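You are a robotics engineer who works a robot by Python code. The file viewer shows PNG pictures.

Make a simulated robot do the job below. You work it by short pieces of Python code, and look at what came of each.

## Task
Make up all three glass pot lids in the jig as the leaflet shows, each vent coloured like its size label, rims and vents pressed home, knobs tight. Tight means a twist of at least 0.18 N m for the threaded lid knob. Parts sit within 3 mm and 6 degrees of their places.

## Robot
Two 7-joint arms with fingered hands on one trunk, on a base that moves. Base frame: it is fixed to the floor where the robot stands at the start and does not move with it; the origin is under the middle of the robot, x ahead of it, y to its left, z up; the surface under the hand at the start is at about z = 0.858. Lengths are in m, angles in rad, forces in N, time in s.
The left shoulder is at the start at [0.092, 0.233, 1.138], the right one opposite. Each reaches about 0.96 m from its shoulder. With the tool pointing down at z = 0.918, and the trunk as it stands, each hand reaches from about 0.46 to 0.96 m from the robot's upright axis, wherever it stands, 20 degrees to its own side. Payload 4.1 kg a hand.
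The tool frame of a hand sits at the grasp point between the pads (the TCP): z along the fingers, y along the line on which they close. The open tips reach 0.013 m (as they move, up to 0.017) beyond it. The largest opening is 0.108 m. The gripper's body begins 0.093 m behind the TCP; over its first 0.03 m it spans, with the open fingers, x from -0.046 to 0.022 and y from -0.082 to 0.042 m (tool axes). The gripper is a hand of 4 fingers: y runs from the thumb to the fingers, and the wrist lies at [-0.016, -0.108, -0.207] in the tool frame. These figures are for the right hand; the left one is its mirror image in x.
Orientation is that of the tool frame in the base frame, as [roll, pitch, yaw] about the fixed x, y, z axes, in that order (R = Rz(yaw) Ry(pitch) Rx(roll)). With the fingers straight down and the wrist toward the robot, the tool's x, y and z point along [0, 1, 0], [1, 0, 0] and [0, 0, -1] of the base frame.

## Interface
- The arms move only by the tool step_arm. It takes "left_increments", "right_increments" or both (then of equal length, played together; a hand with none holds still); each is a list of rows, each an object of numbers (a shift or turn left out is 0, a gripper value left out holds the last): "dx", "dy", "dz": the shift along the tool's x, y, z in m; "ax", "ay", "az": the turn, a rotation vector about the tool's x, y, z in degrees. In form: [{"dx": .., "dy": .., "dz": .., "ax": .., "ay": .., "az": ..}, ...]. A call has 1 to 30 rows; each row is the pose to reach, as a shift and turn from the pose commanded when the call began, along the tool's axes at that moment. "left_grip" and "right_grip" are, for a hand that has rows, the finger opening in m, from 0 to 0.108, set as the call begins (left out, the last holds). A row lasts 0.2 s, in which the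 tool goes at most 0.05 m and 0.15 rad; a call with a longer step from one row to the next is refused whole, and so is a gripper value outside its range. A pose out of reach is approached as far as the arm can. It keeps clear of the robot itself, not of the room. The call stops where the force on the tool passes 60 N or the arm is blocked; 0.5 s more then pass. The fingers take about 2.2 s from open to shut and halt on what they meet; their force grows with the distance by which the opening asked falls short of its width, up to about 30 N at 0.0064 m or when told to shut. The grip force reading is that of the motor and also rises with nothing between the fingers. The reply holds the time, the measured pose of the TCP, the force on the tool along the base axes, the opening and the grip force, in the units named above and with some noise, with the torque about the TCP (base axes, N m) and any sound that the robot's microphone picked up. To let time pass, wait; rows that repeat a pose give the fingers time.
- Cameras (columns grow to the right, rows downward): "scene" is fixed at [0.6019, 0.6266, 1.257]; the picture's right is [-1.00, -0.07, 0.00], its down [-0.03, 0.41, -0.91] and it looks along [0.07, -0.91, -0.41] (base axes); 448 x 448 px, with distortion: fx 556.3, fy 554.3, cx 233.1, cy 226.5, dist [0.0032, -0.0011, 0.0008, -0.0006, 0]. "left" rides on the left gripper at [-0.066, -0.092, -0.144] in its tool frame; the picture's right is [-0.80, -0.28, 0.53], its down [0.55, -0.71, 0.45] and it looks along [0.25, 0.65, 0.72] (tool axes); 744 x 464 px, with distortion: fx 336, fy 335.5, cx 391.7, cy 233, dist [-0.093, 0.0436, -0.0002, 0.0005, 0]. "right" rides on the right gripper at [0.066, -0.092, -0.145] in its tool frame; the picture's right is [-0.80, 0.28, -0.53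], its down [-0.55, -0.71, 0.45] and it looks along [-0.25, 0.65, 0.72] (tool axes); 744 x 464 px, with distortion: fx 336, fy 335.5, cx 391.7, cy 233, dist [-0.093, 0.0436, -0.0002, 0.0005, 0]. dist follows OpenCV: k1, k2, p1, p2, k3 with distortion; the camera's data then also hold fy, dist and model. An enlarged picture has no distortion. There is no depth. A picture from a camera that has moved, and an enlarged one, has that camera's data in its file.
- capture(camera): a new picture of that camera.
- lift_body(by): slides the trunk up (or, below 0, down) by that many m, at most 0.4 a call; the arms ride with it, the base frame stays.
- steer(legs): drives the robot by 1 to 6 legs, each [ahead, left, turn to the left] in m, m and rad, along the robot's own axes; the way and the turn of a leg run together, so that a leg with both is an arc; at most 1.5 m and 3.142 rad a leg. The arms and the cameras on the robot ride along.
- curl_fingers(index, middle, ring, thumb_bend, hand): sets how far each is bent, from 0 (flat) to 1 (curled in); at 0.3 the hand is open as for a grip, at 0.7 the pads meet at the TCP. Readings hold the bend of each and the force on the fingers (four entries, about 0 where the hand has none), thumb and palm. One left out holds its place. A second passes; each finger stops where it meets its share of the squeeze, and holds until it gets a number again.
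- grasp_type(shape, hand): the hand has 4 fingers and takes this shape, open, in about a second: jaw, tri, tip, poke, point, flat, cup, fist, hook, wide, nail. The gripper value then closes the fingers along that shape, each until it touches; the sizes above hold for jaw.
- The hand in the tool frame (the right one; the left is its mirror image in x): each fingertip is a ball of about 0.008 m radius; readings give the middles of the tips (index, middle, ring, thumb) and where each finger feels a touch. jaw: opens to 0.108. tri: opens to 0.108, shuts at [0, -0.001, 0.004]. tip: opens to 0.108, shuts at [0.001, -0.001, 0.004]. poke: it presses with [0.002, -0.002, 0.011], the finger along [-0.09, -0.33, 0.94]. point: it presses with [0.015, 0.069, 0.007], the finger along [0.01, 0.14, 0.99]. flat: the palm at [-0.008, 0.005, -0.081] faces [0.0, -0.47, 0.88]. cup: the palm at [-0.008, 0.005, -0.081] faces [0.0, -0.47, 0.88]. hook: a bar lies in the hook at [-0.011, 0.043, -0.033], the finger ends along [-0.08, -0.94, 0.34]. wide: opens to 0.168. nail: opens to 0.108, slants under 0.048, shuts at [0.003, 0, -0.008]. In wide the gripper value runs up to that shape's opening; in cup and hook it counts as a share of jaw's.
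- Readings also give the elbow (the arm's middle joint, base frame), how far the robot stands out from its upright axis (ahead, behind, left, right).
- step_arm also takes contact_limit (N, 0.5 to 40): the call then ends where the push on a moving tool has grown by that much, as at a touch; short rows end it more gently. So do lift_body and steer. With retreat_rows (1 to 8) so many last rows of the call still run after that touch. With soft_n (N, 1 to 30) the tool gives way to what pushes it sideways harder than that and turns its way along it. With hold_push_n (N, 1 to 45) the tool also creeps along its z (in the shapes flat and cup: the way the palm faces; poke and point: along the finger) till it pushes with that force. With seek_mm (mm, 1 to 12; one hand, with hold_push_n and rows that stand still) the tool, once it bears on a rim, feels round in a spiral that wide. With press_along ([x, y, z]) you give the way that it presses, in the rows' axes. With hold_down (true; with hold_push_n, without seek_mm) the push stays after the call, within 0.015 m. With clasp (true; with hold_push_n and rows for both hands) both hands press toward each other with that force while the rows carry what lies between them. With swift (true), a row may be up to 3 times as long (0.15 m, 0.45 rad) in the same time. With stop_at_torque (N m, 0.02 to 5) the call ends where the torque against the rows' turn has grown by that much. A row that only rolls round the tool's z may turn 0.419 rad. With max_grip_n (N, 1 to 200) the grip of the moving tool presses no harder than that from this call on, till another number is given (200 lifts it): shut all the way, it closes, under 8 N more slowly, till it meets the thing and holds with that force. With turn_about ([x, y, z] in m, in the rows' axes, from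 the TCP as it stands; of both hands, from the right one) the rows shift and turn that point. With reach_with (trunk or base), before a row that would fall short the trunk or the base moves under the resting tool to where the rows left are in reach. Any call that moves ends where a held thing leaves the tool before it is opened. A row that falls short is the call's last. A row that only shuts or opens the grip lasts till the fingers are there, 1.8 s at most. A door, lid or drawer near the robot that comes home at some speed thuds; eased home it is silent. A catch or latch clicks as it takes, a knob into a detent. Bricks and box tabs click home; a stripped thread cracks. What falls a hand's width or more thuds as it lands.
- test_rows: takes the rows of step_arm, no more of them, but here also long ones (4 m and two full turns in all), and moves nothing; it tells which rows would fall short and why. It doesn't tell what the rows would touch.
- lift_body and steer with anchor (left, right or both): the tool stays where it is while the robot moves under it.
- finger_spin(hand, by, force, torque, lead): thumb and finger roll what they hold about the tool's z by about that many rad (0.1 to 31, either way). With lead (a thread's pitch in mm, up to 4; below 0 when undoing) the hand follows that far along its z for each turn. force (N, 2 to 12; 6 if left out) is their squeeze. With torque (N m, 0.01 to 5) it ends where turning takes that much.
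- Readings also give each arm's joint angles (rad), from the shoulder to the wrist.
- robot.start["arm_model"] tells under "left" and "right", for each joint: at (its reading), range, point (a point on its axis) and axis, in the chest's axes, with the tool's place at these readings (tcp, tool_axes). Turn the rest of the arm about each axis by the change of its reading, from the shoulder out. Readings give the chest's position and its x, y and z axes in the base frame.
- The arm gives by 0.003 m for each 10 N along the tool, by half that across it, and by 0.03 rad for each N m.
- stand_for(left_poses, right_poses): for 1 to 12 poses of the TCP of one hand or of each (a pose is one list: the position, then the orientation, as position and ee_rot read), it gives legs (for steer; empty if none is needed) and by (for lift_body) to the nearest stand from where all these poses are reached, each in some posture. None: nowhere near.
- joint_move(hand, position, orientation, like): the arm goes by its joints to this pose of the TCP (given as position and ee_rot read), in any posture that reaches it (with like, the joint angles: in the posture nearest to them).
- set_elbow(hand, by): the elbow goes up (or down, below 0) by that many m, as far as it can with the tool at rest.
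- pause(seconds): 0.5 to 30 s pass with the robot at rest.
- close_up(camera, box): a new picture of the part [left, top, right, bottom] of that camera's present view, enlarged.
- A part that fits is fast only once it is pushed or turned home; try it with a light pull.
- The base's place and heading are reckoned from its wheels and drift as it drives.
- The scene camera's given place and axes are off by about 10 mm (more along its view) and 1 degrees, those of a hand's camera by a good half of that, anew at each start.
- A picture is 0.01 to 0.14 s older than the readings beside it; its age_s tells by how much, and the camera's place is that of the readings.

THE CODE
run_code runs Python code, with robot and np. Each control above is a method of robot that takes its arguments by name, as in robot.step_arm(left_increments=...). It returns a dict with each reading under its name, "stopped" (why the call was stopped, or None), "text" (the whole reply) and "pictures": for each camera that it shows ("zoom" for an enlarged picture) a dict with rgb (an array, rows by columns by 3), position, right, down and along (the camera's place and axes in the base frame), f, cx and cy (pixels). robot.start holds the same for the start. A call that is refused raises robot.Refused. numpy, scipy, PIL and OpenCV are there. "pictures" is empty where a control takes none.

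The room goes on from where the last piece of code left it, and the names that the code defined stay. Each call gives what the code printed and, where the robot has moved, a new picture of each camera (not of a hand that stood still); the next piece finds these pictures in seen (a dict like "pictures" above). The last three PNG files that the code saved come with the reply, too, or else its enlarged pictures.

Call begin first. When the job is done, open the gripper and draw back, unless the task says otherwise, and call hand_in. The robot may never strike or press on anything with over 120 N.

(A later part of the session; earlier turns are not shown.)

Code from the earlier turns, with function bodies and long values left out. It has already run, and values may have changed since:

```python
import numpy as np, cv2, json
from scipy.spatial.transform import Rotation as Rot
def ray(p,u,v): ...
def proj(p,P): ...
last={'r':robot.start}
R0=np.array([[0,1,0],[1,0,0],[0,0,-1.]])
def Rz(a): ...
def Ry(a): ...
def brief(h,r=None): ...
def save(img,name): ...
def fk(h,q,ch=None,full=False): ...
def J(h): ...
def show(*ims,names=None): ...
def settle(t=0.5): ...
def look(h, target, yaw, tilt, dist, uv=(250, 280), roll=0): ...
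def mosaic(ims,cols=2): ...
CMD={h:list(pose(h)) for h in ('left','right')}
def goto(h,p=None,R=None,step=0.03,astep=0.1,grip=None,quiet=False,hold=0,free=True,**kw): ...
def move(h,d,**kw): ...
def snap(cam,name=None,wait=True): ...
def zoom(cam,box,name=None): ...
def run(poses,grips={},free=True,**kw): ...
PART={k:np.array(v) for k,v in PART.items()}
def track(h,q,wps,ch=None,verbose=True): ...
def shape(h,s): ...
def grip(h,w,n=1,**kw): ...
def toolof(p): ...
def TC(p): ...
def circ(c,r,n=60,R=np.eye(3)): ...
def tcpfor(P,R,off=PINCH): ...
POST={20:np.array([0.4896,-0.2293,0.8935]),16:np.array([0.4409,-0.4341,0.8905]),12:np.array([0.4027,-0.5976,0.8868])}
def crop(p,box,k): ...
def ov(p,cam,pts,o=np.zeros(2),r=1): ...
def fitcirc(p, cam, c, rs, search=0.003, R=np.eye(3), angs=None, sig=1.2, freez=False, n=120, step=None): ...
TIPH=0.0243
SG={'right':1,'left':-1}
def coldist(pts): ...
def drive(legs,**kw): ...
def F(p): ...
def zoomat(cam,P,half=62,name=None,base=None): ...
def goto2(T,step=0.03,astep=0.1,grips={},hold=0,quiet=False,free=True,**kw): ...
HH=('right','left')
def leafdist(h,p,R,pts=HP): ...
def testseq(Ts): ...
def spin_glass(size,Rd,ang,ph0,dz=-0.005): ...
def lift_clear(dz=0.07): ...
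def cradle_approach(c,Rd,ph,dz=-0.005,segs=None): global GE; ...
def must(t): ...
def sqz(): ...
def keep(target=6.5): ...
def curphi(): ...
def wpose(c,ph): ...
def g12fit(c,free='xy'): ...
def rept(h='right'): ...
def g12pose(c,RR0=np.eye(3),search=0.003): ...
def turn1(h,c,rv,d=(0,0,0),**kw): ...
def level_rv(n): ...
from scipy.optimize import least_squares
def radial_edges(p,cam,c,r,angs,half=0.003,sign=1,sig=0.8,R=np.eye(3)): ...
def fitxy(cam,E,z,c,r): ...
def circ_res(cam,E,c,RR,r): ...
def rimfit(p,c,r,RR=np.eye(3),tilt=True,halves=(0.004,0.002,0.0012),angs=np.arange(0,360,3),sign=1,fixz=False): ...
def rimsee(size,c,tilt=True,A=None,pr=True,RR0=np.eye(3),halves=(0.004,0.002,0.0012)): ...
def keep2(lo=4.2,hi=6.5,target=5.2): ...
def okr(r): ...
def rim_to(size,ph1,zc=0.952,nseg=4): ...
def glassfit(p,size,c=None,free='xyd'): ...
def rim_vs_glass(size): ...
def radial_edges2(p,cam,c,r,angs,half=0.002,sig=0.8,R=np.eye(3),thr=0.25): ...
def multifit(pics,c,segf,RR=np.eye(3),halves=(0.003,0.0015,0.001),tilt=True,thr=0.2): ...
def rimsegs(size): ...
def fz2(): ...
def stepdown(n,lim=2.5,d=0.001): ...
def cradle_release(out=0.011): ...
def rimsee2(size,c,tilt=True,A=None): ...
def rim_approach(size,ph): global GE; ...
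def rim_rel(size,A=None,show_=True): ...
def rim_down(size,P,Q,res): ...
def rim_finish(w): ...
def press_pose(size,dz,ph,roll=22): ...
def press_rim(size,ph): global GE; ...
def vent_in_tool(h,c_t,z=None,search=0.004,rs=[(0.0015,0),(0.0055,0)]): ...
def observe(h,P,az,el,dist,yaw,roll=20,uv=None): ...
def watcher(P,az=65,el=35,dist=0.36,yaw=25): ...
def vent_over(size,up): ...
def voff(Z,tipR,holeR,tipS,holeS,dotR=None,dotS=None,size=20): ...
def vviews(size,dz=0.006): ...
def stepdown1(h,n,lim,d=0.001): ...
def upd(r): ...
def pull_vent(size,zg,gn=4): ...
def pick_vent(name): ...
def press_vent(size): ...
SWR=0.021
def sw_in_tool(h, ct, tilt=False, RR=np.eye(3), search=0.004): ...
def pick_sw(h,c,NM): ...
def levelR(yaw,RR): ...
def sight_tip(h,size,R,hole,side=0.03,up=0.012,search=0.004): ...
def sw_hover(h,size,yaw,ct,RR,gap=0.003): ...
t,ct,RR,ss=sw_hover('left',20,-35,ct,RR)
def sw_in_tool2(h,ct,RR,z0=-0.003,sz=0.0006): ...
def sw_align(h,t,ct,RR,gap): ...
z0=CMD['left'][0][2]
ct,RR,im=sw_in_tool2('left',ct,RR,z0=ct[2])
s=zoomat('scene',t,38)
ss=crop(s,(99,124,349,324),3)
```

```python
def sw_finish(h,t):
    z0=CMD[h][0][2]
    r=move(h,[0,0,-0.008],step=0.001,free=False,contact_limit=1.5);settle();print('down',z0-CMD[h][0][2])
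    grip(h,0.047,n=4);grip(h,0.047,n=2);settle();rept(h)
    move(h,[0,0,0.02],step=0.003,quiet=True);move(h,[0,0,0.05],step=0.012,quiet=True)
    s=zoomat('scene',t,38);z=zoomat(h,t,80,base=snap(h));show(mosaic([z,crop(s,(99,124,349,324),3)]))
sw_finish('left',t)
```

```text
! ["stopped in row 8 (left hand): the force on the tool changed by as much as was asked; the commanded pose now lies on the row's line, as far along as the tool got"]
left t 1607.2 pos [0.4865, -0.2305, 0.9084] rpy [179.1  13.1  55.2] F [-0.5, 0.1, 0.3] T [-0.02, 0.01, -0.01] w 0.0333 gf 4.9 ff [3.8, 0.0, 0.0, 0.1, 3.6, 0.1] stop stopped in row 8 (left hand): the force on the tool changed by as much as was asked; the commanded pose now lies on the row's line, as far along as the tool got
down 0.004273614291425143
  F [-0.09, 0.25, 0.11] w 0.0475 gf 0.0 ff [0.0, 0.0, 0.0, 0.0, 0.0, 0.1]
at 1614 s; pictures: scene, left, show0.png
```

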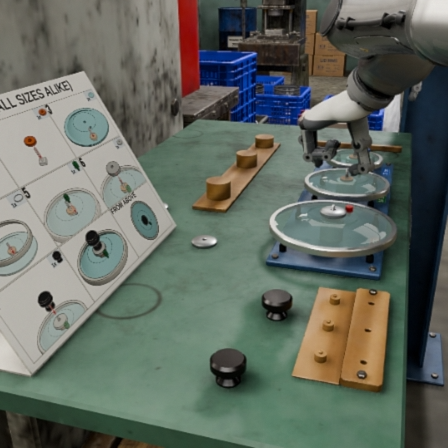

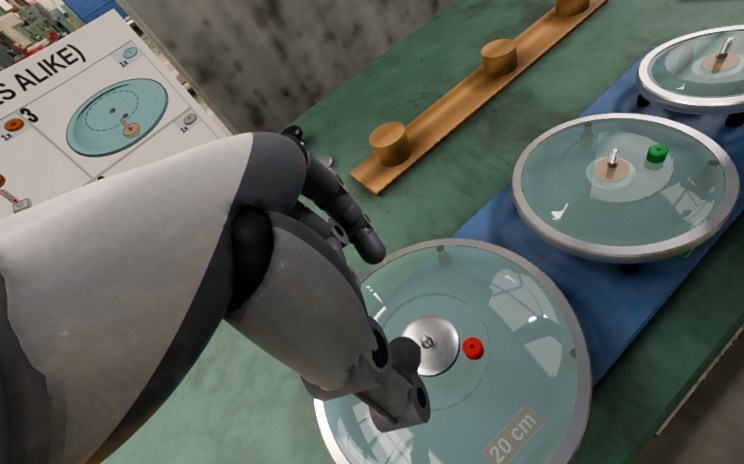

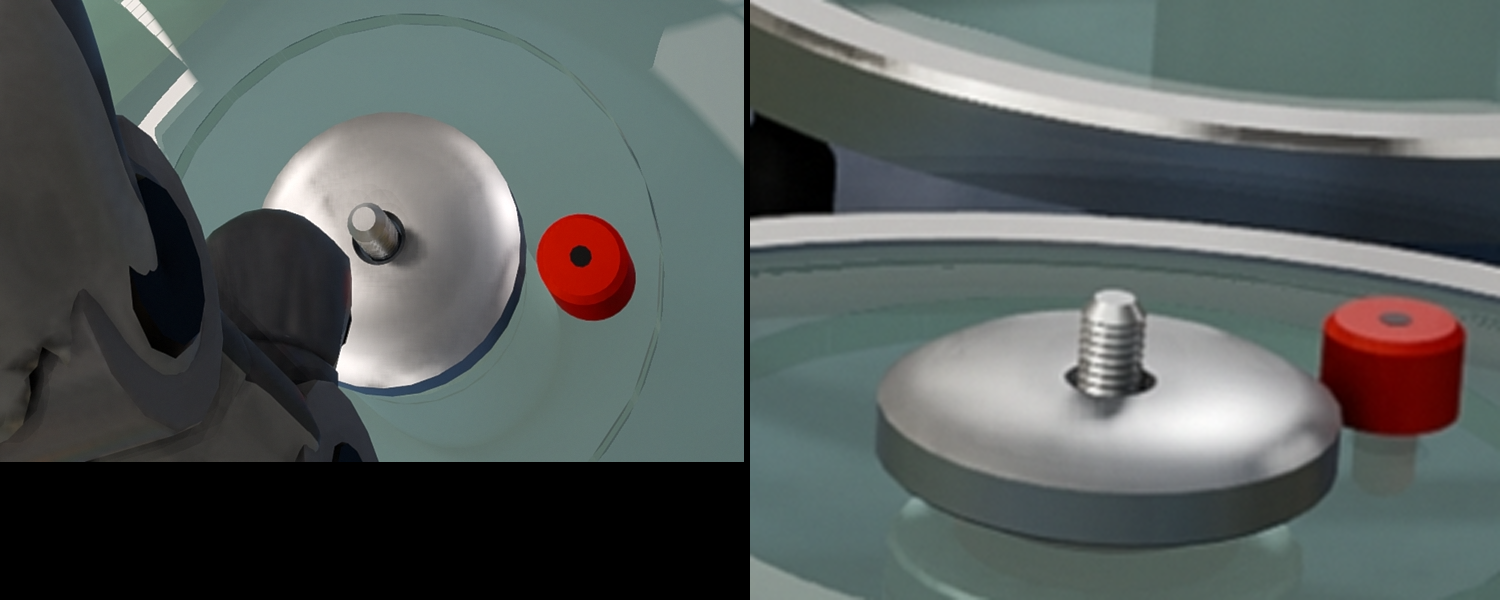

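```python
def sw_world(h,c,search):
    b=snap(h);z=zoomat(h,c,80,base=b);cam=F(z)
    hc,sc=fitcirc(z,cam,np.r_[c[:2],0.858],[(0.0042,0)],search);x=[hc[0],hc[1],SWR]
    for hf in (0.002,0.0008):
        E=radial_edges2(z,cam,np.array([x[0],x[1],0.855]),SWR,np.arange(0,360,4),hf);x,e,n=fitxy(cam,E,0.855,x,SWR)
    P,Rr=toolof(z);cw=np.array([x[0],x[1],0.855]);print('  washer',cw,'r',round(x[2],4),'hole diff',((hc-cw)[:2]*1000).round(1),round(sc,2),round(e,2),n)
    assert abs(x[2]-SWR)<0.0008 and np.linalg.norm((hc-cw)[:2])<0.001
    return cw+CMD[h][0]-P,ov(z,cam,circ(cw,SWR,40),r=0.7)
def pick_sw2(h,c,yaw,roll=11):
    RR=Rot.from_rotvec([0,-SG[h]*np.radians(roll),0]).as_matrix();R=Rz(yaw)@R0@RR.T;NM=np.array([-SG[h]*0.0006,0.0005 if h=='left' else -0.0003,-0.0035]);c=np.r_[c[:2],0.855]
    print('leaflet',[round(leafdist(h,tcpfor(c+[0,0,dz],R,NM),R),3) for dz in (0,0.03,0.12)])
    must(testseq([{h:(tcpfor(c+[0,0,0.12],R,NM),R)},{h:(tcpfor(c,R,NM),R)}]))
    okr(goto(h,tcpfor(c+[0,0,0.12],R,NM),R,quiet=True,grip=0.047));okr(goto(h,tcpfor(c+[0,0,0.028],R,NM),R,step=0.015,quiet=True,contact_limit=4))
    c,im=sw_world(h,c,0.008)
    okr(goto(h,tcpfor(c+[0,0,0.028],R,NM),quiet=True));okr(goto(h,tcpfor(c+[0,0,0.008],R,NM),step=0.004,quiet=True,contact_limit=3))
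    c,im=sw_world(h,c,0.002)
    okr(goto(h,tcpfor(c+[0,0,0.002],R,NM),quiet=True,free=False,step=0.002))
    stepdown1(h,8,1.0,0.0007);rept(h)
    run({h:[tuple(CMD[h])]*8},{h:0.0},hold_push_n=3,press_along=[float(v) for v in RR[:,2]],max_grip_n=5);settle();rept(h);s2=zoomat('scene',c,45)
    move(h,[0,0,0.007],step=0.001,quiet=True,free=False);settle(1.0);rept(h);s3=zoomat('scene',c,45)
    ct,RR,im2=sw_in_tool2(h,NM,RR,z0=-0.003,sz=0.001)
    show(mosaic([crop(x,(24,104,424,344),2) for x in (s2,s3)]+[im,im2],2));return ct,RR
ct,RR=pick_sw2('left',PART['wa'],22)
```

```text
leaflet [np.float64(0.038), np.float64(0.041), np.float64(0.084)]
(6, 'every row is in reach')
  washer [ 0.6969 -0.2216  0.855 ] r 0.0211 hole diff [0.2 0.2] 1.0 0.02 68
  washer [ 0.6968 -0.2218  0.855 ] r 0.0211 hole diff [-0.2 -0.1] 1.24 0.03 65
   0.8532 [0.02, -0.3, -0.14]
   0.8525 [0.14, -0.07, -0.03]
   0.8518 [-0.04, 0.24, -0.03]
   0.8511 [0.12, 0.26, 0.64]
   0.8504 [-0.23, 0.13, 0.29]
   0.8497 [0.49, 0.01, 1.89]
  F [0.49, 0.01, 1.89] w 0.0478 gf 0.0 ff [1.4, 0.0, 0.1, 0.0, 0.6, 0.1]
     index tip [-0.2 32.  -7.5] touch [ 4.3 27.3  0.2] rel [ 4.5 -4.7  7.7]
     thumb tip [  2.1 -31.6  -8.4] touch [  7.3 -26.3  -0.4] rel [5.2 5.3 8. ]
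  F [-0.8, -0.22, 3.21] w 0.0339 gf 5.0 ff [4.2, 0.0, 0.0, 0.0, 4.9, 0.0]
     index tip [-1.2 23.3 -7.5] touch [ 0.6 19.  -4.2] rel [ 1.8 -4.3  3.3]
     thumb tip [  1.4 -26.9  -9. ] touch [  2.  -21.4  -3.9] rel [0.6 5.5 5.1]
  F [0.08, 0.08, -0.09] w 0.0331 gf 2.8 ff [2.5, 0.0, 0.1, 0.1, 2.4, 0.0]
     index tip [-1.2 23.3 -7.5] touch [ 4.3 18.9 -0.5] rel [ 5.5 -4.4  7. ]
     thumb tip [  1.4 -26.9  -9. ] touch [  5.6 -20.9  -1.7] rel [4.2 6.  7.3]
  washer in tool [ 0.6   0.26 -2.41] tilt [16.3 -0.5] score 1.29 res 0.3 [34, 36]
at 1637 s; pictures: scene, left, show0.png
```

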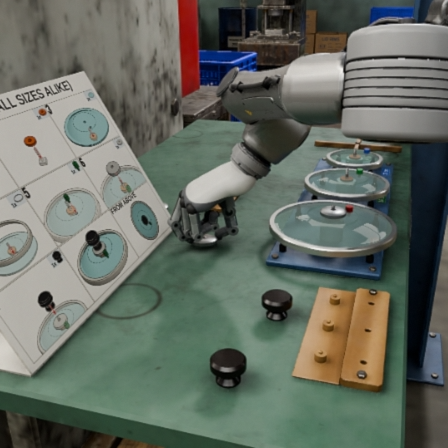

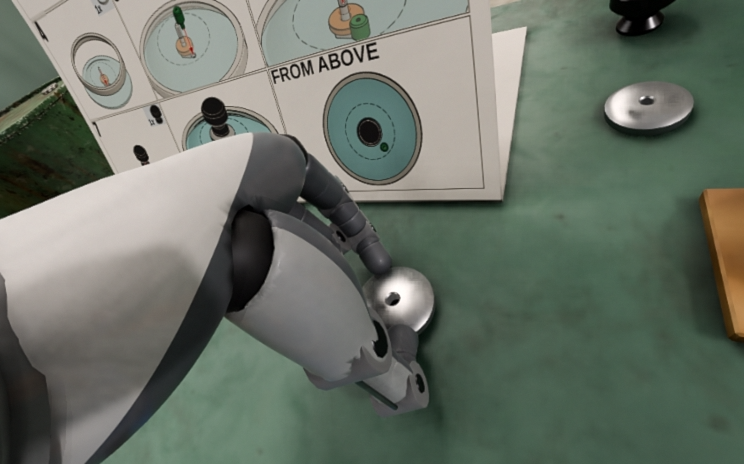

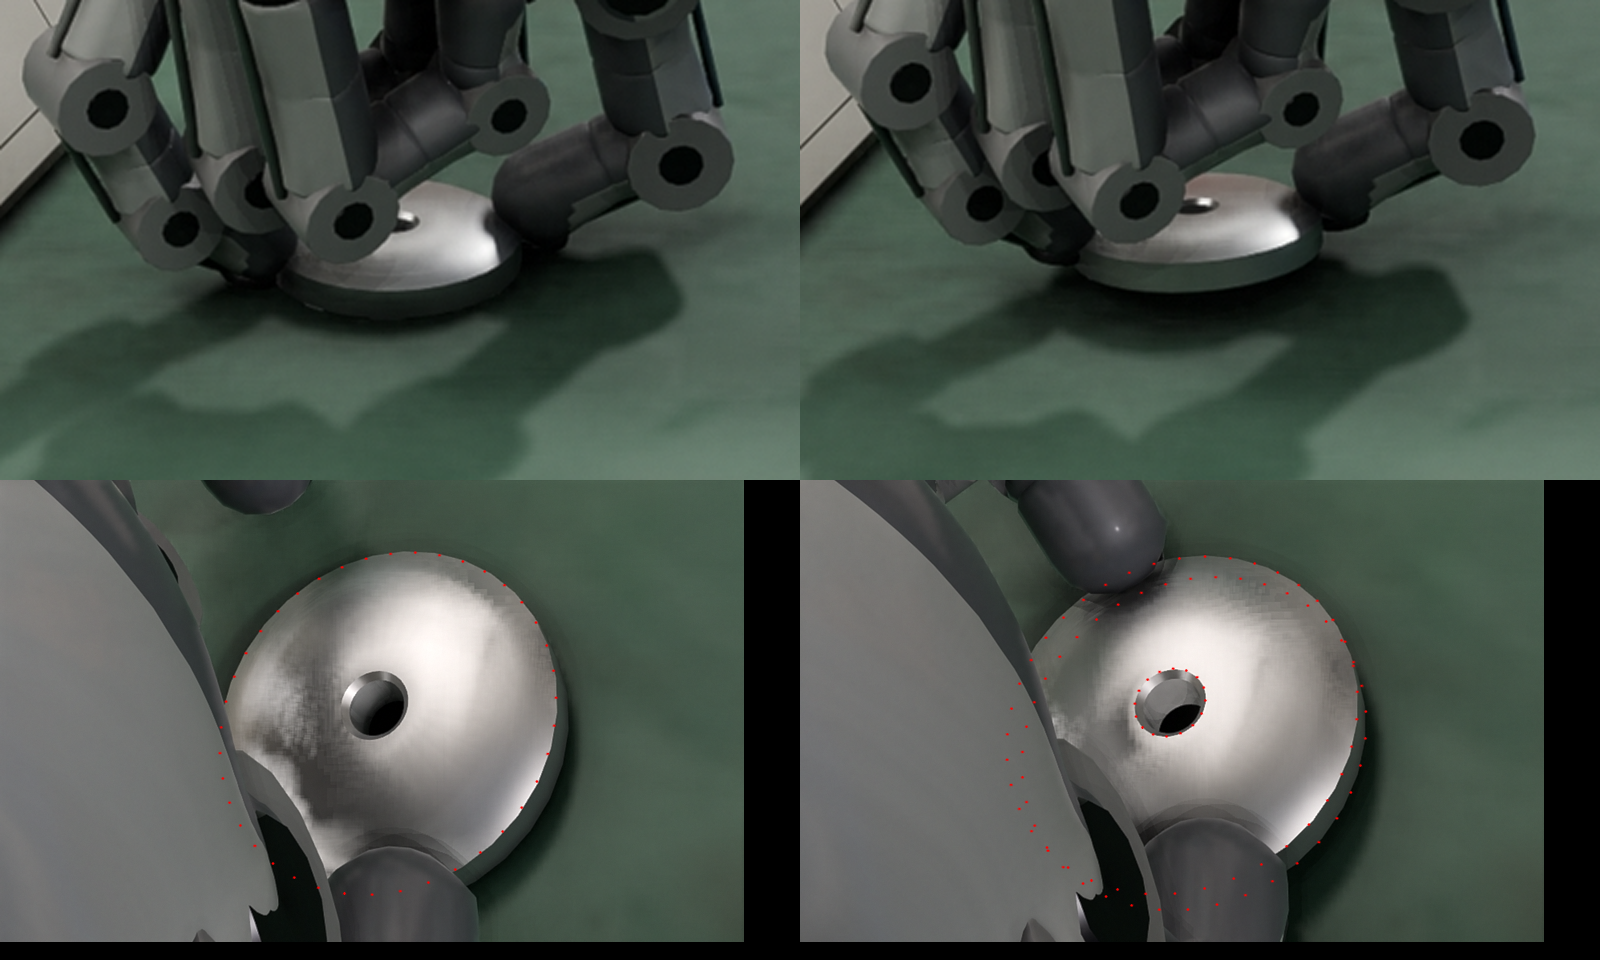

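```python
move('left',[0,0,-0.005],step=0.001,quiet=True,free=False);grip('left',0.047,n=4);grip('left',0.047,n=2)
move('left',[0,0,0.010],step=0.003,quiet=True)
def pick_sw3(h,c,yaw,roll=5,xo=0.0035,approach=True):
    RR=Rot.from_rotvec([0,-SG[h]*np.radians(roll),0]).as_matrix();R=Rz(yaw)@R0@RR.T;NM=np.array([-SG[h]*xo,0.0003 if h=='left' else -0.0003,-0.0035]);c=np.r_[c[:2],0.855]
    print('leaflet',[round(leafdist(h,tcpfor(c+[0,0,dz],R,NM),R),3) for dz in (0,0.03,0.12)])
    if approach:
        must(testseq([{h:(tcpfor(c+[0,0,0.12],R,NM),R)},{h:(tcpfor(c,R,NM),R)}]))
        okr(goto(h,tcpfor(c+[0,0,0.12],R,NM),R,quiet=True,grip=0.047))
    okr(goto(h,tcpfor(c+[0,0,0.028],R,NM),R,step=0.015,astep=0.05,quiet=True,contact_limit=4))
    c,im=sw_world(h,c,0.008)
    okr(goto(h,tcpfor(c+[0,0,0.028],R,NM),quiet=True));okr(goto(h,tcpfor(c+[0,0,0.008],R,NM),step=0.004,quiet=True,contact_limit=3))
    c,im=sw_world(h,c,0.002)
    okr(goto(h,tcpfor(c+[0,0,0.002],R,NM),quiet=True,free=False,step=0.002))
    stepdown1(h,8,1.0,0.0007);rept(h)
    run({h:[tuple(CMD[h])]*8},{h:0.0},hold_push_n=3,press_along=[float(v) for v in RR[:,2]],max_grip_n=5);settle();rept(h);s2=zoomat('scene',c,45)
    move(h,[0,0,0.007],step=0.001,quiet=True,free=False);settle(1.0);rept(h);s3=zoomat('scene',c,45)
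    ct,RR,im2=sw_in_tool2(h,NM,RR,z0=-0.003,sz=0.001)
    settle(3.0);rept(h);ct,RR,im2=sw_in_tool2(h,ct,RR,z0=-0.003,sz=0.001)
    show(mosaic([crop(x,(24,104,424,344),2) for x in (s2,s3)]+[im,im2],2));return ct,RR
ct,RR=pick_sw3('left',np.array([0.6968,-0.2218]),22,approach=False)
```

```text
leaflet [np.float64(0.037), np.float64(0.041), np.float64(0.083)]
  washer [ 0.697  -0.2221  0.855 ] r 0.0211 hole diff [-0.1 -0.1] 1.15 0.03 72
  washer [ 0.6961 -0.2225  0.855 ] r 0.0211 hole diff [-0.1  0. ] 0.95 0.03 58
   0.8535 [0.01, -0.49, 0.05]
   0.8528 [0.19, 0.15, 0.07]
   0.8521 [-0.23, -0.19, -0.13]
   0.8514 [-0.15, 0.25, 0.28]
   0.8507 [0.31, -0.05, 1.41]
  F [0.31, -0.05, 1.41] w 0.0482 gf 0.0 ff [1.1, 0.1, 0.0, 0.0, 0.7, 0.0]
     index tip [ 0.4 30.9 -8.2] touch [-3.8 28.5  0.2] rel [-4.2 -2.4  8.4]
     thumb tip [  2.1 -30.8  -8.5] touch [ -1.2 -27.6   0.9] rel [-3.3  3.2  9.4]
  F [0.62, -0.17, 2.98] w 0.0351 gf 4.9 ff [4.5, 0.0, 0.1, 0.1, 4.2, 0.0]
     index tip [-2.1 24.3 -8.7] touch [-1.4 19.  -4.6] rel [ 0.7 -5.3  4.1]
     thumb tip [  1.1 -25.9  -9. ] touch [  1.2 -19.9  -5.3] rel [0.1 6.  3.7]
  F [-0.14, -0.05, -0.12] w 0.031 gf 5.2 ff [3.7, 0.0, 0.0, 0.0, 3.8, 0.0]
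     index tip [-2.1 23.4 -6.4] touch [ 3.3 19.4 -0.7] rel [ 5.4 -4.   5.7]
     thumb tip [  0.2 -25.9  -8.8] touch [  5.1 -21.3  -0.2] rel [4.9 4.6 8.6]
  washer in tool [ 2.97  0.33 -2.86] tilt [8.6 0.3] score 1.09 res 0.23 [34, 35]
  F [0.12, -0.07, -0.32] w 0.031 gf 5.1 ff [3.7, 0.0, 0.0, 0.1, 3.9, 0.0]
     index tip [-2.1 23.4 -6.4] touch [ 3.1 19.1 -0.1] rel [ 5.2 -4.3  6.3]
     thumb tip [  0.2 -25.9  -8.8] touch [  5.  -20.6  -1.1] rel [4.8 5.3 7.7]
  washer in tool [ 2.99  0.37 -2.8 ] tilt [8.6 0.3] score 1.04 res 0.26 [34, 35]
at 1661 s; pictures: scene, left, show0.png
```

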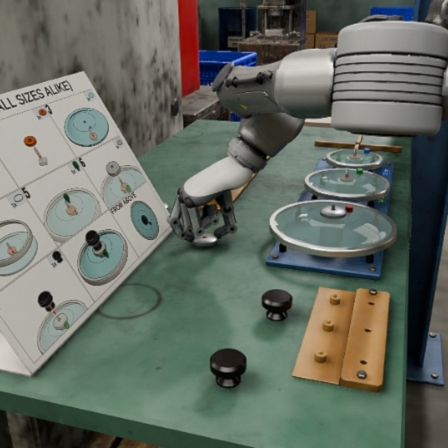

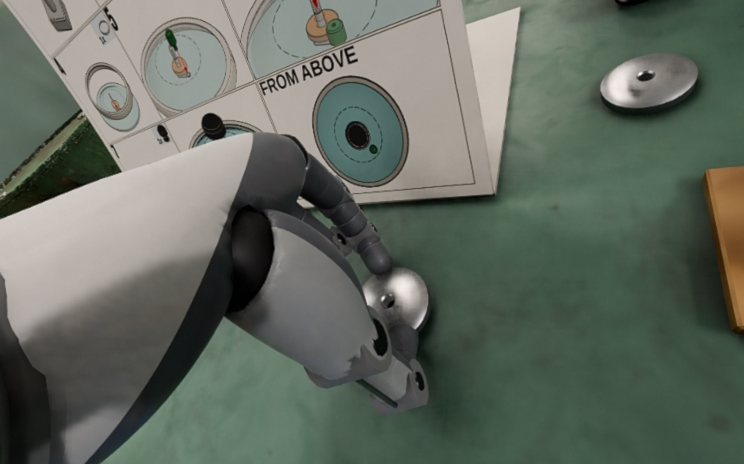

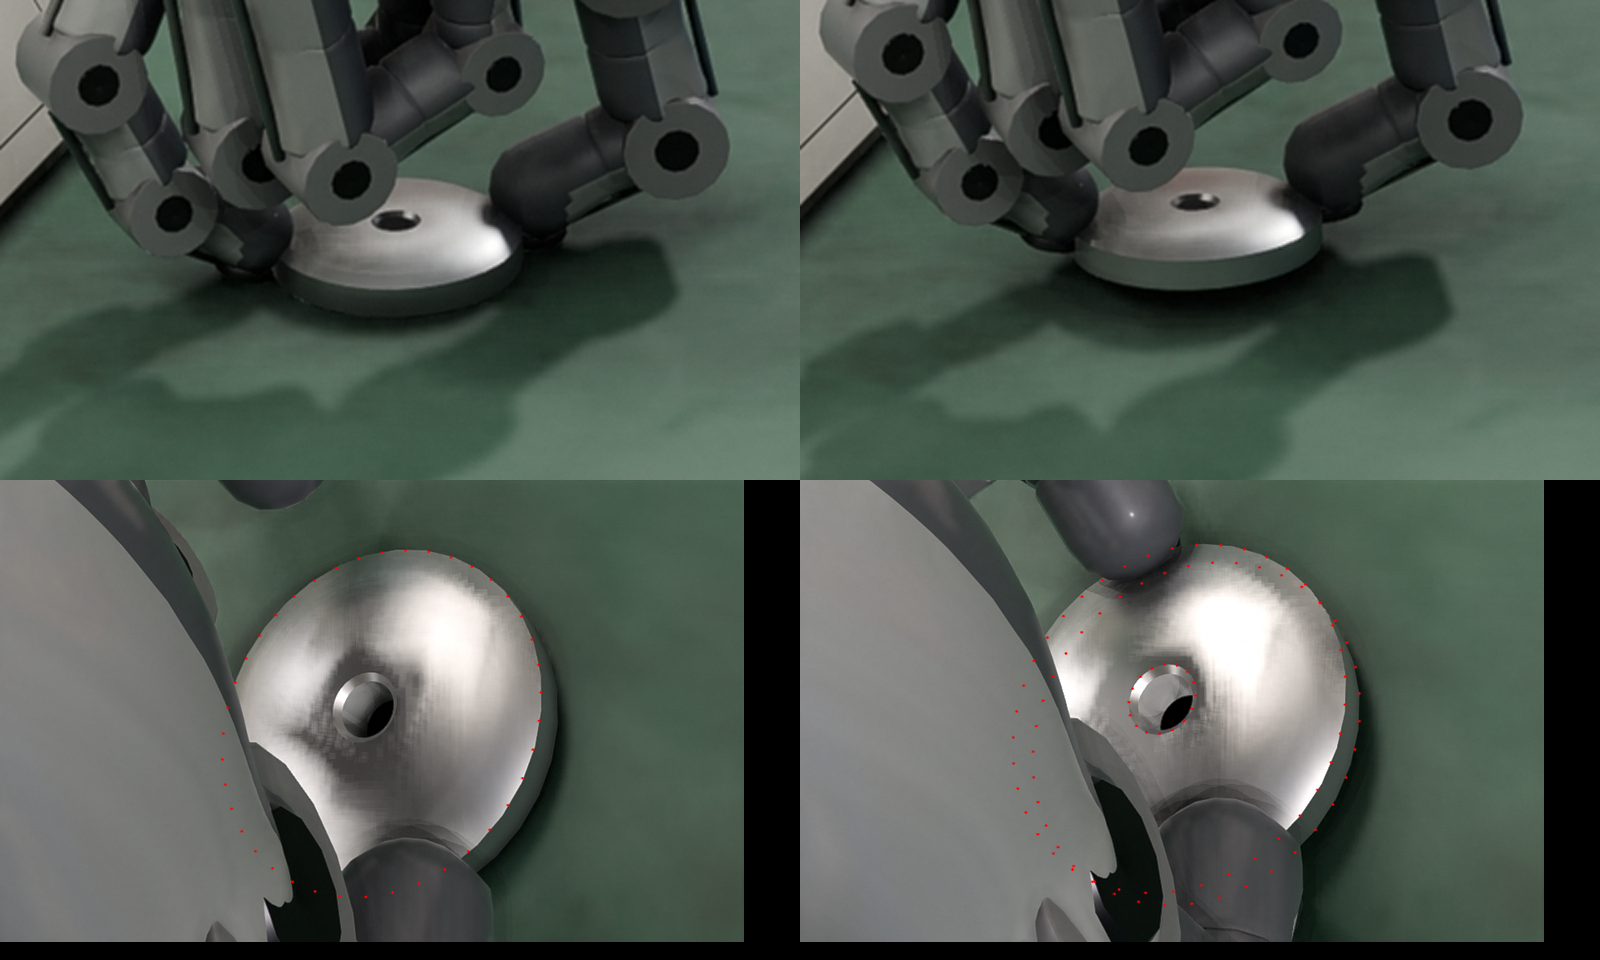

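```python
def sw_hover2(h,size,yaw,ct,RR):
    R=levelR(yaw,RR);hole=ct+RR[:,2]*0.005
    t,i1,Rr=sight_tip(h,size,R,hole)
    ct,RR,i2=sw_in_tool2(h,ct,RR,z0=ct[2])
    P,R=CMD[h];hw=P+R@(ct+RR[:,2]*0.005)
    okr(move(h,t+[0,0,0.012]-hw,step=0.008,quiet=True,free=False))
    ct,RR,ss=sw_align(h,t,ct,RR,0.003);save(i1,'show1');return t,ct,RR,ss
move('left',[-0.01,0,0.11],step=0.012,quiet=True)
t,ct,RR,ss=sw_hover2('left',16,-35,ct,RR)
```

```text
(6, 'every row is in reach')
  tip [ 0.4387 -0.4342  0.916 ] vs [ 0.4383 -0.4355  0.9154] score 0.69 [[-22.5, -0.1, 17.3], [-22.5, -0.1, 17.3]]
  washer in tool [ 2.78  0.35 -2.66] tilt [12.8  0.3] score 0.93 res 0.28 [34, 34]
  washer in tool [ 2.78  0.37 -2.64] tilt [13.2  0.4] score 0.98 res 0.28 [34, 34]
  hole-tip [0. 0. 3.] world tilt [0.3 0.2]
at 1672 s; pictures: scene, left, show0.png, show1.png
```

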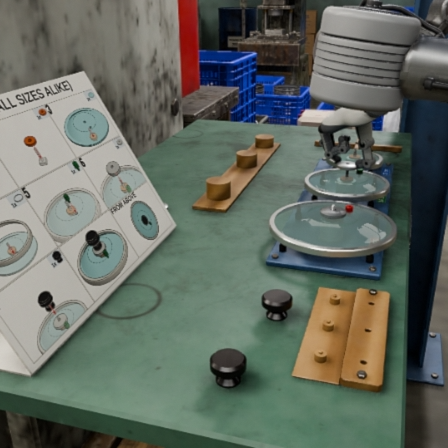

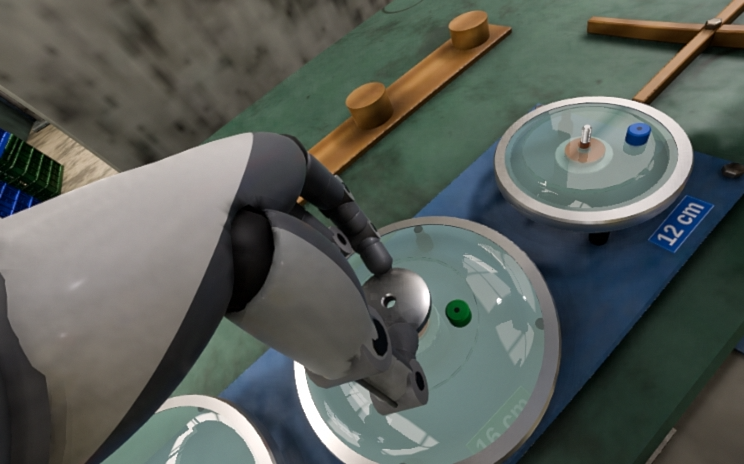

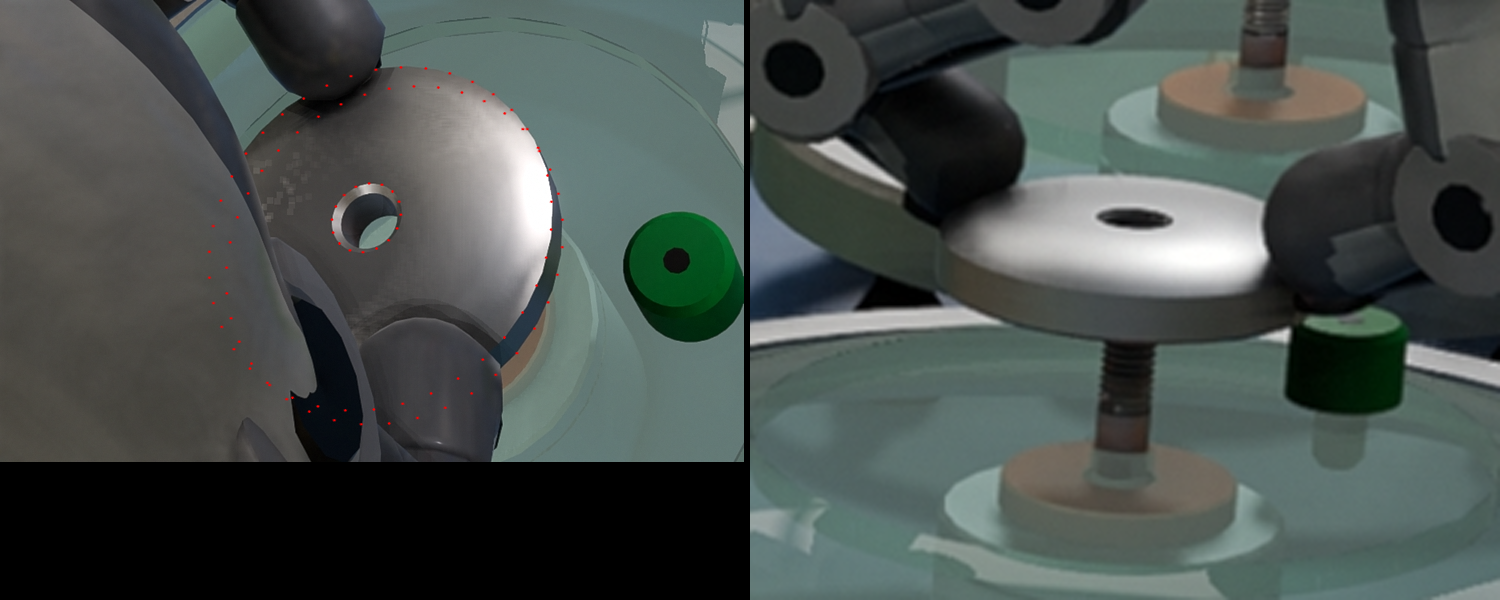

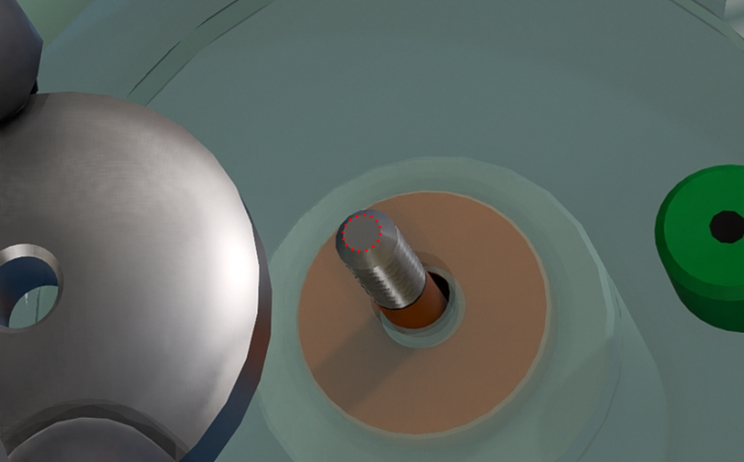

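```python
z0=CMD['left'][0][2]
r=move('left',[0,0,-0.013],step=0.001,free=False,contact_limit=1.8);settle();dn=z0-CMD['left'][0][2];print('down',dn)
ct2,RR2,im=sw_in_tool2('left',ct,RR,z0=ct[2]);save(im,'show1')
assert dn>0.011 and abs(ct2[2]-ct[2])<0.002
sw_finish('left',t)
```

```text
left t 1675.6 pos [0.4381, -0.4376, 0.9089] rpy [-179.5   13.2   54.9] F [-0.8, -0.1, -0.2] T [-0.01, -0.01, 0.0] w 0.0309 gf 5.5 ff [3.5, 0.0, 0.1, 0.1, 4.4, 0.1] stop None
down 0.013000000000000012
  washer in tool [ 2.79  0.28 -2.54] tilt [13.2  0.5] score 0.93 res 0.27 [34, 31]
  ! ["stopped in row 8 (left hand): the force on the tool changed by as much as was asked; the commanded pose now lies on the row's line, as far along as the tool got"]
left t 1678.2 pos [0.4376, -0.437, 0.9038] rpy [-179.6   13.2   54.9] F [-0.2, 0.4, 0.6] T [0.03, 0.03, -0.05] w 0.031 gf 5.1 ff [4.3, 0.1, 0.1, 0.0, 4.3, 0.0] stop stopped in row 8 (left hand): the force on the tool changed by as much as was asked; the commanded pose now lies on the row's line, as far along as the tool got
down 0.005187933900949626
  F [-0.03, 0.35, -0.15] w 0.0488 gf 0.1 ff [0.0, 0.1, 0.1, 0.0, 0.0, 0.1]
at 1685 s; pictures: scene, left, show1.png, show0.png
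```

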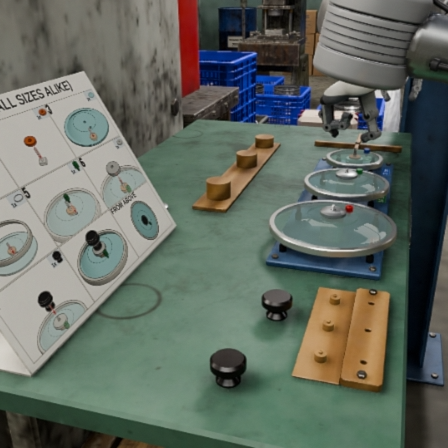

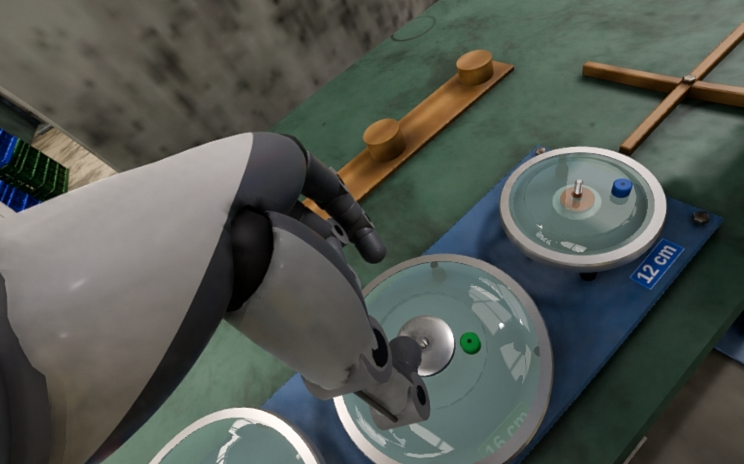

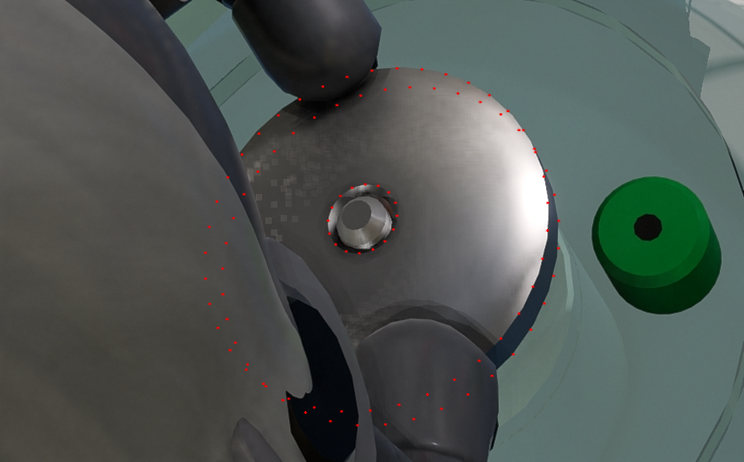

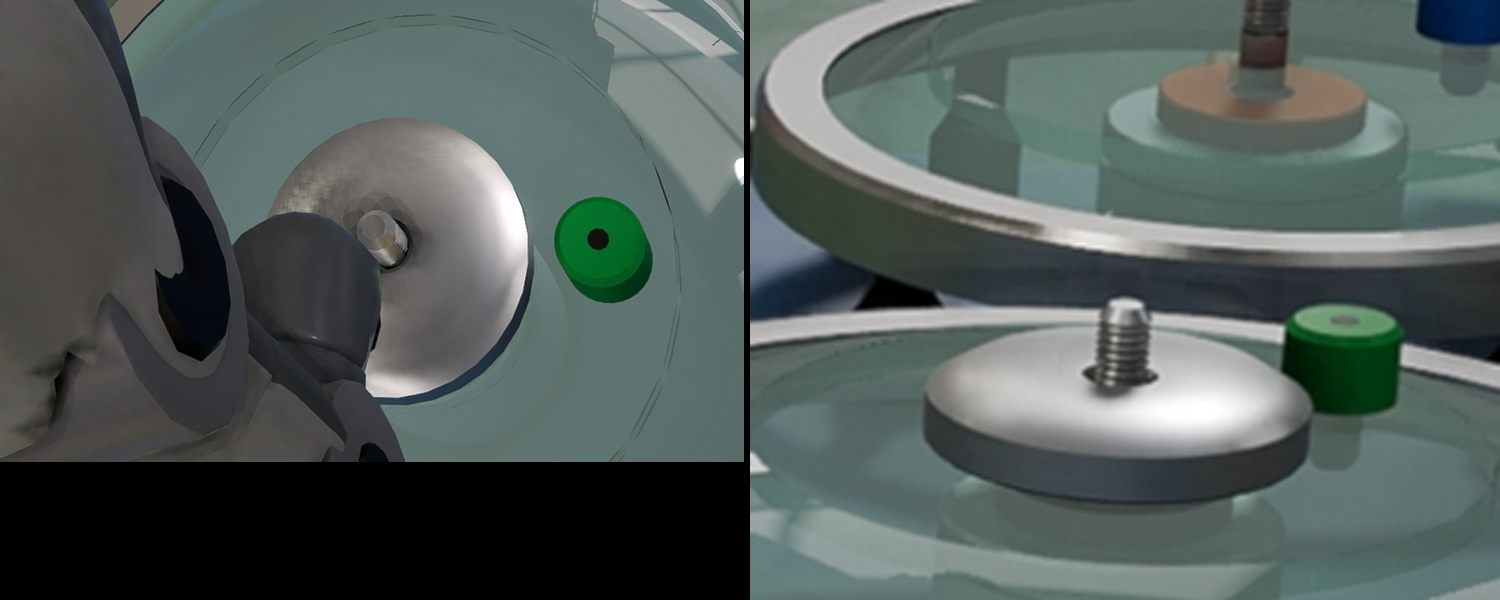

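```python
goto2({'left':(np.array([0.46,-0.33,1.04]),Rz(-25)@R0),'right':(np.array([0.30,-0.74,1.04]),Rz(-25)@R0)},quiet=True)
x,y,th=last['r']['robot x, y, heading'];print(x,y,th,last['r']['right_elbow'],last['r']['left_elbow'])
dx,dy=-x,-y
legs=[[dx*np.cos(th)+dy*np.sin(th),-dx*np.sin(th)+dy*np.cos(th),0.0],[0.0,0.0,-th]]
print(legs)
drive(legs)
for h in HH: brief(h)
```

```text
-0.078 -0.1936 -0.513 [-0.1123, -0.8285, 1.1467] [0.463, 0.049, 1.2589]
[[np.float64(-0.02705804698768266), np.float64(0.20696091924132043), 0.0], [0.0, 0.0, 0.513]]
base [-0.0052, 0.0021, 0.009] elbows [0.2859, -0.566, 1.1461] [0.3506, 0.4811, 1.262]
right t 1690.4 pos [0.597, -0.2837, 1.0428] rpy [-179.7   -0.1   94.7] F [-0.13, 0.09, -0.11] T [-0.03, 0.01, -0.01] w 0.0428 gf 0.1 ff [0.1, 0.0, 0.0, 0.1, 0.0, 0.0] stop None
left t 1690.4 pos [0.5341, 0.1504, 1.0391] rpy [-179.9   -0.4   94.8] F [0.17, -0.51, 0.14] T [-0.02, 0.02, 0.02] w 0.0488 gf 0.1 ff [0.0, 0.0, 0.1, 0.1, 0.1, 0.0] stop None
at 1690 s; pictures: scene, right, left
```

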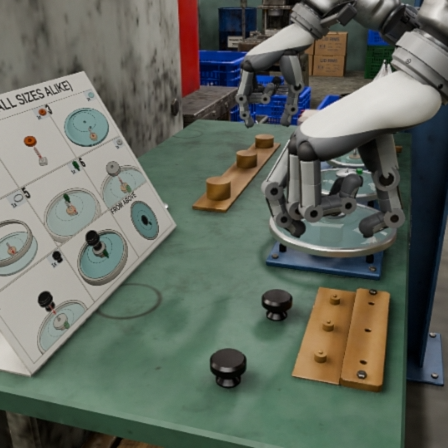

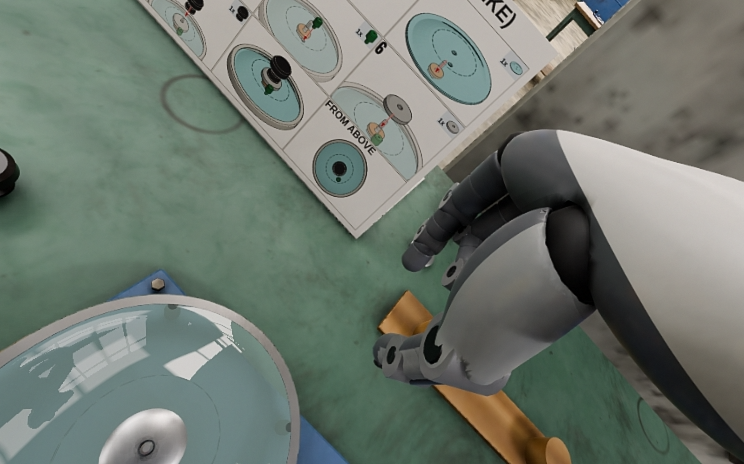

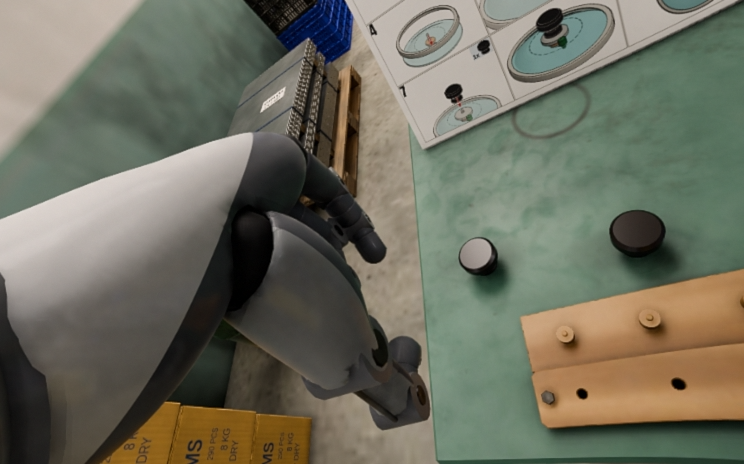

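```python
must(testseq([{'left':(np.array([0.42,0.36,1.05]),Rz(15)@R0)}]));okr(goto('left',[0.42,0.36,1.05],Rz(15)@R0,quiet=True))
shape('right','nail');grip('right',0.047,n=3,max_grip_n=200)
pairs=[];ims=[]
for s in (20,16,12):
    tip=POST[s]+[0,0,TIPH];p,R=look('right',tip,-14,0,0.22,uv=(280,280));print(p)
    must(testseq([{'right':(p,R)}]));okr(goto('right',p,R,quiet=True))
    b=snap('right');z=zoomat('right',tip,62,base=b);cam=F(z);c,sc=fitcirc(z,cam,tip,[(0.0018,0)],0.012,n=40,step=0.0002)
    print(s,c,tip,round(sc,2));pairs.append((tip,c));ims.append(crop(dict(z,rgb=ov(z,cam,circ(c,0.0018,16),r=0.7)),(122,0,622,462),1))
show(mosaic(ims,3))
```

```text
(3, 'every row is in reach')
[ 0.4733 -0.2821  0.9725]
(2, 'right hand would fall short: row 2 (row 2: joint 4, 6 at its end (1 is at the shoulder); short by 0.05 m and 0.122 rad; another posture of the arm reaches the last pose; with reach_with the robot looks for a place from which the rows are in reach)')
Traceback (most recent call last):
  File "code197", line 6, in <module>
    must(testseq([{'right':(p,R)}]));okr(goto('right',p,R,quiet=True))
    ~~~~^^^^^^^^^^^^^^^^^^^^^^^^^^^^
  File "code98", line 4, in must
    print(t);assert 'every row is in reach' in t[1]
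                    ^^^^^^^^^^^^^^^^^^^^^^^^^^^^^^^
AssertionError
at 1697 s; pictures: scene, right, left
```

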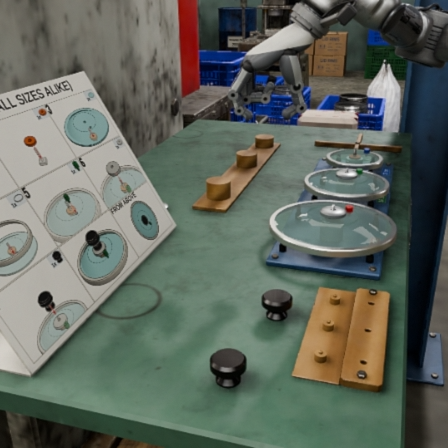

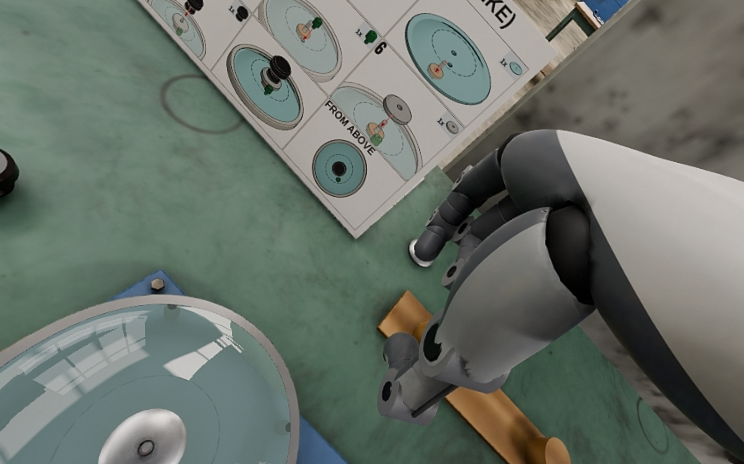

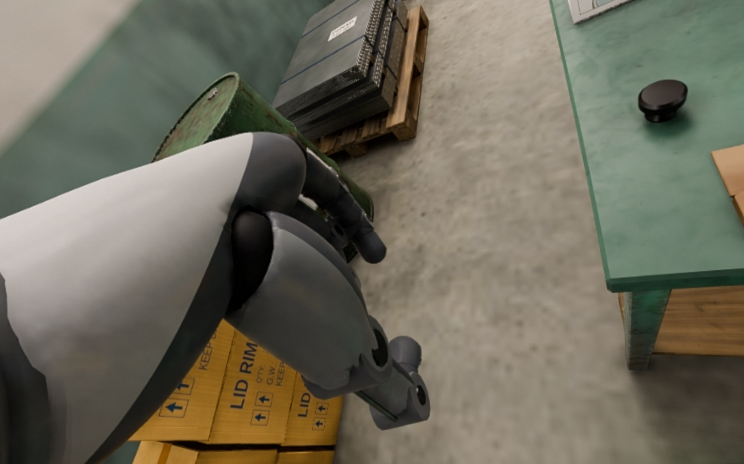

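```python
def reachmap(h,P,yaws,dz=0.08,roll=0):
    out=[]
    for yaw in yaws:
        R=Rz(yaw)@R0@Ry(SG[h]*roll);o=track(h,J(h),[(P+[0,0,dz],R),(P,R)],verbose=False)
        out.append((yaw,round(float(max(o[0][1],o[1][1])),3),round(float(min(o[0][2],o[1][2])),2),round(float(min(leafdist(h,P,R),leafdist(h,P+[0,0,0.08],R))),3),round(float(coldist(fk(h,o[-1][0],None,True)[2])),2)))
    return out
Y=(-60,-40,-20,0,20,40,60)
for nm,P in (('p12',POST[12]+[0,0,0.03]),('p16',POST[16]+[0,0,0.03]),('p20',POST[20]+[0,0,0.03]),('wb',PART['wb']),('k3',PART['k3'])): print('right',nm,reachmap('right',P,Y))
for nm,P in (('p12',POST[12]+[0,0,0.03]),('p16',POST[16]+[0,0,0.03]),('p20',POST[20]+[0,0,0.03]),('k1',PART['k1']),('k2',PART['k2'])): print('left',nm,reachmap('left',P,Y))
```

```text
right p12 [(-60, 0.0, 0.12, 0.49, 0.39), (-40, 0.0, 0.15, 0.472, 0.4), (-20, 0.0, 0.2, 0.455, 0.39), (0, 0.0, 0.23, 0.442, 0.39), (20, 0.0, 0.3, 0.436, 0.37), (40, 0.0, 0.38, 0.434, 0.34), (60, 0.0, 0.33, 0.431, 0.33)]
right p16 [(-60, 0.052, 0.0, 0.356, 0.38), (-40, 0.056, 0.0, 0.34, 0.37), (-20, 0.04, 0.0, 0.326, 0.38), (0, 0.005, 0.0, 0.316, 0.39), (20, 0.0, 0.06, 0.312, 0.39), (40, 0.0, 0.18, 0.314, 0.38), (60, 0.0, 0.34, 0.308, 0.37)]
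right p20 [(-60, 0.007, 0.0, 0.256, 0.58), (-40, 0.049, 0.0, 0.245, 0.53), (-20, 0.071, 0.0, 0.239, 0.47), (0, 0.068, 0.0, 0.24, 0.44), (20, 0.044, 0.0, 0.239, 0.41), (40, 0.004, 0.0, 0.24, 0.4), (60, 0.0, 0.1, 0.247, 0.41)]
right wb [(-60, 0.0, 0.51, 0.089, 0.62), (-40, 0.0, 0.64, 0.074, 0.58), (-20, 0.0, 0.81, 0.058, 0.55), (0, 0.0, 0.94, 0.043, 0.54), (20, 0.0, 0.98, 0.033, 0.54), (40, 0.0, 0.85, 0.027, 0.57), (60, 0.0, 0.6, 0.018, 0.63)]
right k3 [(-60, 0.0, 0.4, 0.09, 0.73), (-40, 0.0, 0.76, 0.106, 0.67), (-20, 0.0, 0.87, 0.093, 0.64), (0, 0.0, 0.81, 0.079, 0.63), (20, 0.0, 0.42, 0.064, 0.68), (40, 0.043, 0.4, 0.05, 0.68), (60, 0.076, 0.49, 0.039, 0.67)]
left p12 [(-60, 0.246, 0.0, 0.444, 0.69), (-40, 0.326, 0.0, 0.441, 0.64), (-20, 0.358, 0.0, 0.43, 0.62), (0, 0.3, 0.0, 0.426, 0.62), (20, 0.377, 0.0, 0.43, 0.61), (40, 0.522, 0.0, 0.434, 0.6), (60, 0.503, 0.0, 0.436, 0.63)]
left p16 [(-60, 0.0, 0.19, 0.324, 0.68), (-40, 0.0, 0.14, 0.313, 0.66), (-20, 0.0, 0.04, 0.308, 0.63), (0, 0.076, 0.0, 0.31, 0.63), (20, 0.184, 0.0, 0.312, 0.68), (40, 0.241, 0.0, 0.314, 0.66), (60, 0.288, 0.0, 0.321, 0.65)]
left p20 [(-60, 0.0, 0.41, 0.239, 0.89), (-40, 0.0, 0.69, 0.24, 0.87), (-20, 0.0, 0.61, 0.239, 0.84), (0, 0.0, 0.51, 0.24, 0.81), (20, 0.0, 0.42, 0.246, 0.77), (40, 0.0, 0.32, 0.257, 0.74), (60, 0.0, 0.23, 0.27, 0.72)]
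left k1 [(-60, 0.012, 0.0, 0.183, 1.12), (-40, 0.0, 0.54, 0.184, 1.1), (-20, 0.0, 0.71, 0.19, 1.08), (0, 0.0, 0.74, 0.191, 1.05), (20, 0.0, 0.64, 0.196, 1.01), (40, 0.0, 0.53, 0.205, 0.98), (60, 0.0, 0.43, 0.219, 0.96)]
left k2 [(-60, 0.144, 0.0, 0.16, 1.13), (-40, 0.0, 0.09, 0.162, 1.13), (-20, 0.0, 0.65, 0.166, 1.13), (0, 0.0, 0.74, 0.167, 1.13), (20, 0.0, 0.67, 0.173, 1.13), (40, 0.0, 0.55, 0.183, 1.12), (60, 0.0, 0.44, 0.196, 1.1)]
at 1697 s; pictures: none, as the robot has not moved
```

```python
p=np.array([0.47,-0.61,1.0]);R=Rz(25)@R0@Ry(12)
must(testseq([{'right':(p,R)}]));okr(goto('right',p,R,quiet=True))
b=snap('right');pairs=[];ims=[]
for s in (20,16,12):
    tip=POST[s]+[0,0,TIPH];print(proj(F(b),tip))
    z=zoomat('right',tip,62,base=b);cam=F(z);c,sc=fitcirc(z,cam,tip,[(0.0018,0)],0.012,n=40,step=0.0003)
    print(s,c,tip,round(sc,2));pairs.append((tip,c));ims.append(crop(dict(z,rgb=ov(z,cam,np.vstack([circ(c,0.0018,16),[tip]]),r=0.7)),(122,0,622,462),1))
show(mosaic(ims,3))
```

```text
(5, 'every row is in reach')
[123.8252  41.0541]
20 [ 0.4893 -0.2256  0.9193] [ 0.4887 -0.2309  0.9193] 1.23
[183.4126 200.0112]
16 [ 0.4426 -0.4304  0.9154] [ 0.4383 -0.4355  0.9154] 1.07
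[267.163  409.8117]
12 [ 0.4021 -0.5988  0.9113] [ 0.3978 -0.6003  0.9113] 0.85
at 1700 s; pictures: scene, right, show0.png
```

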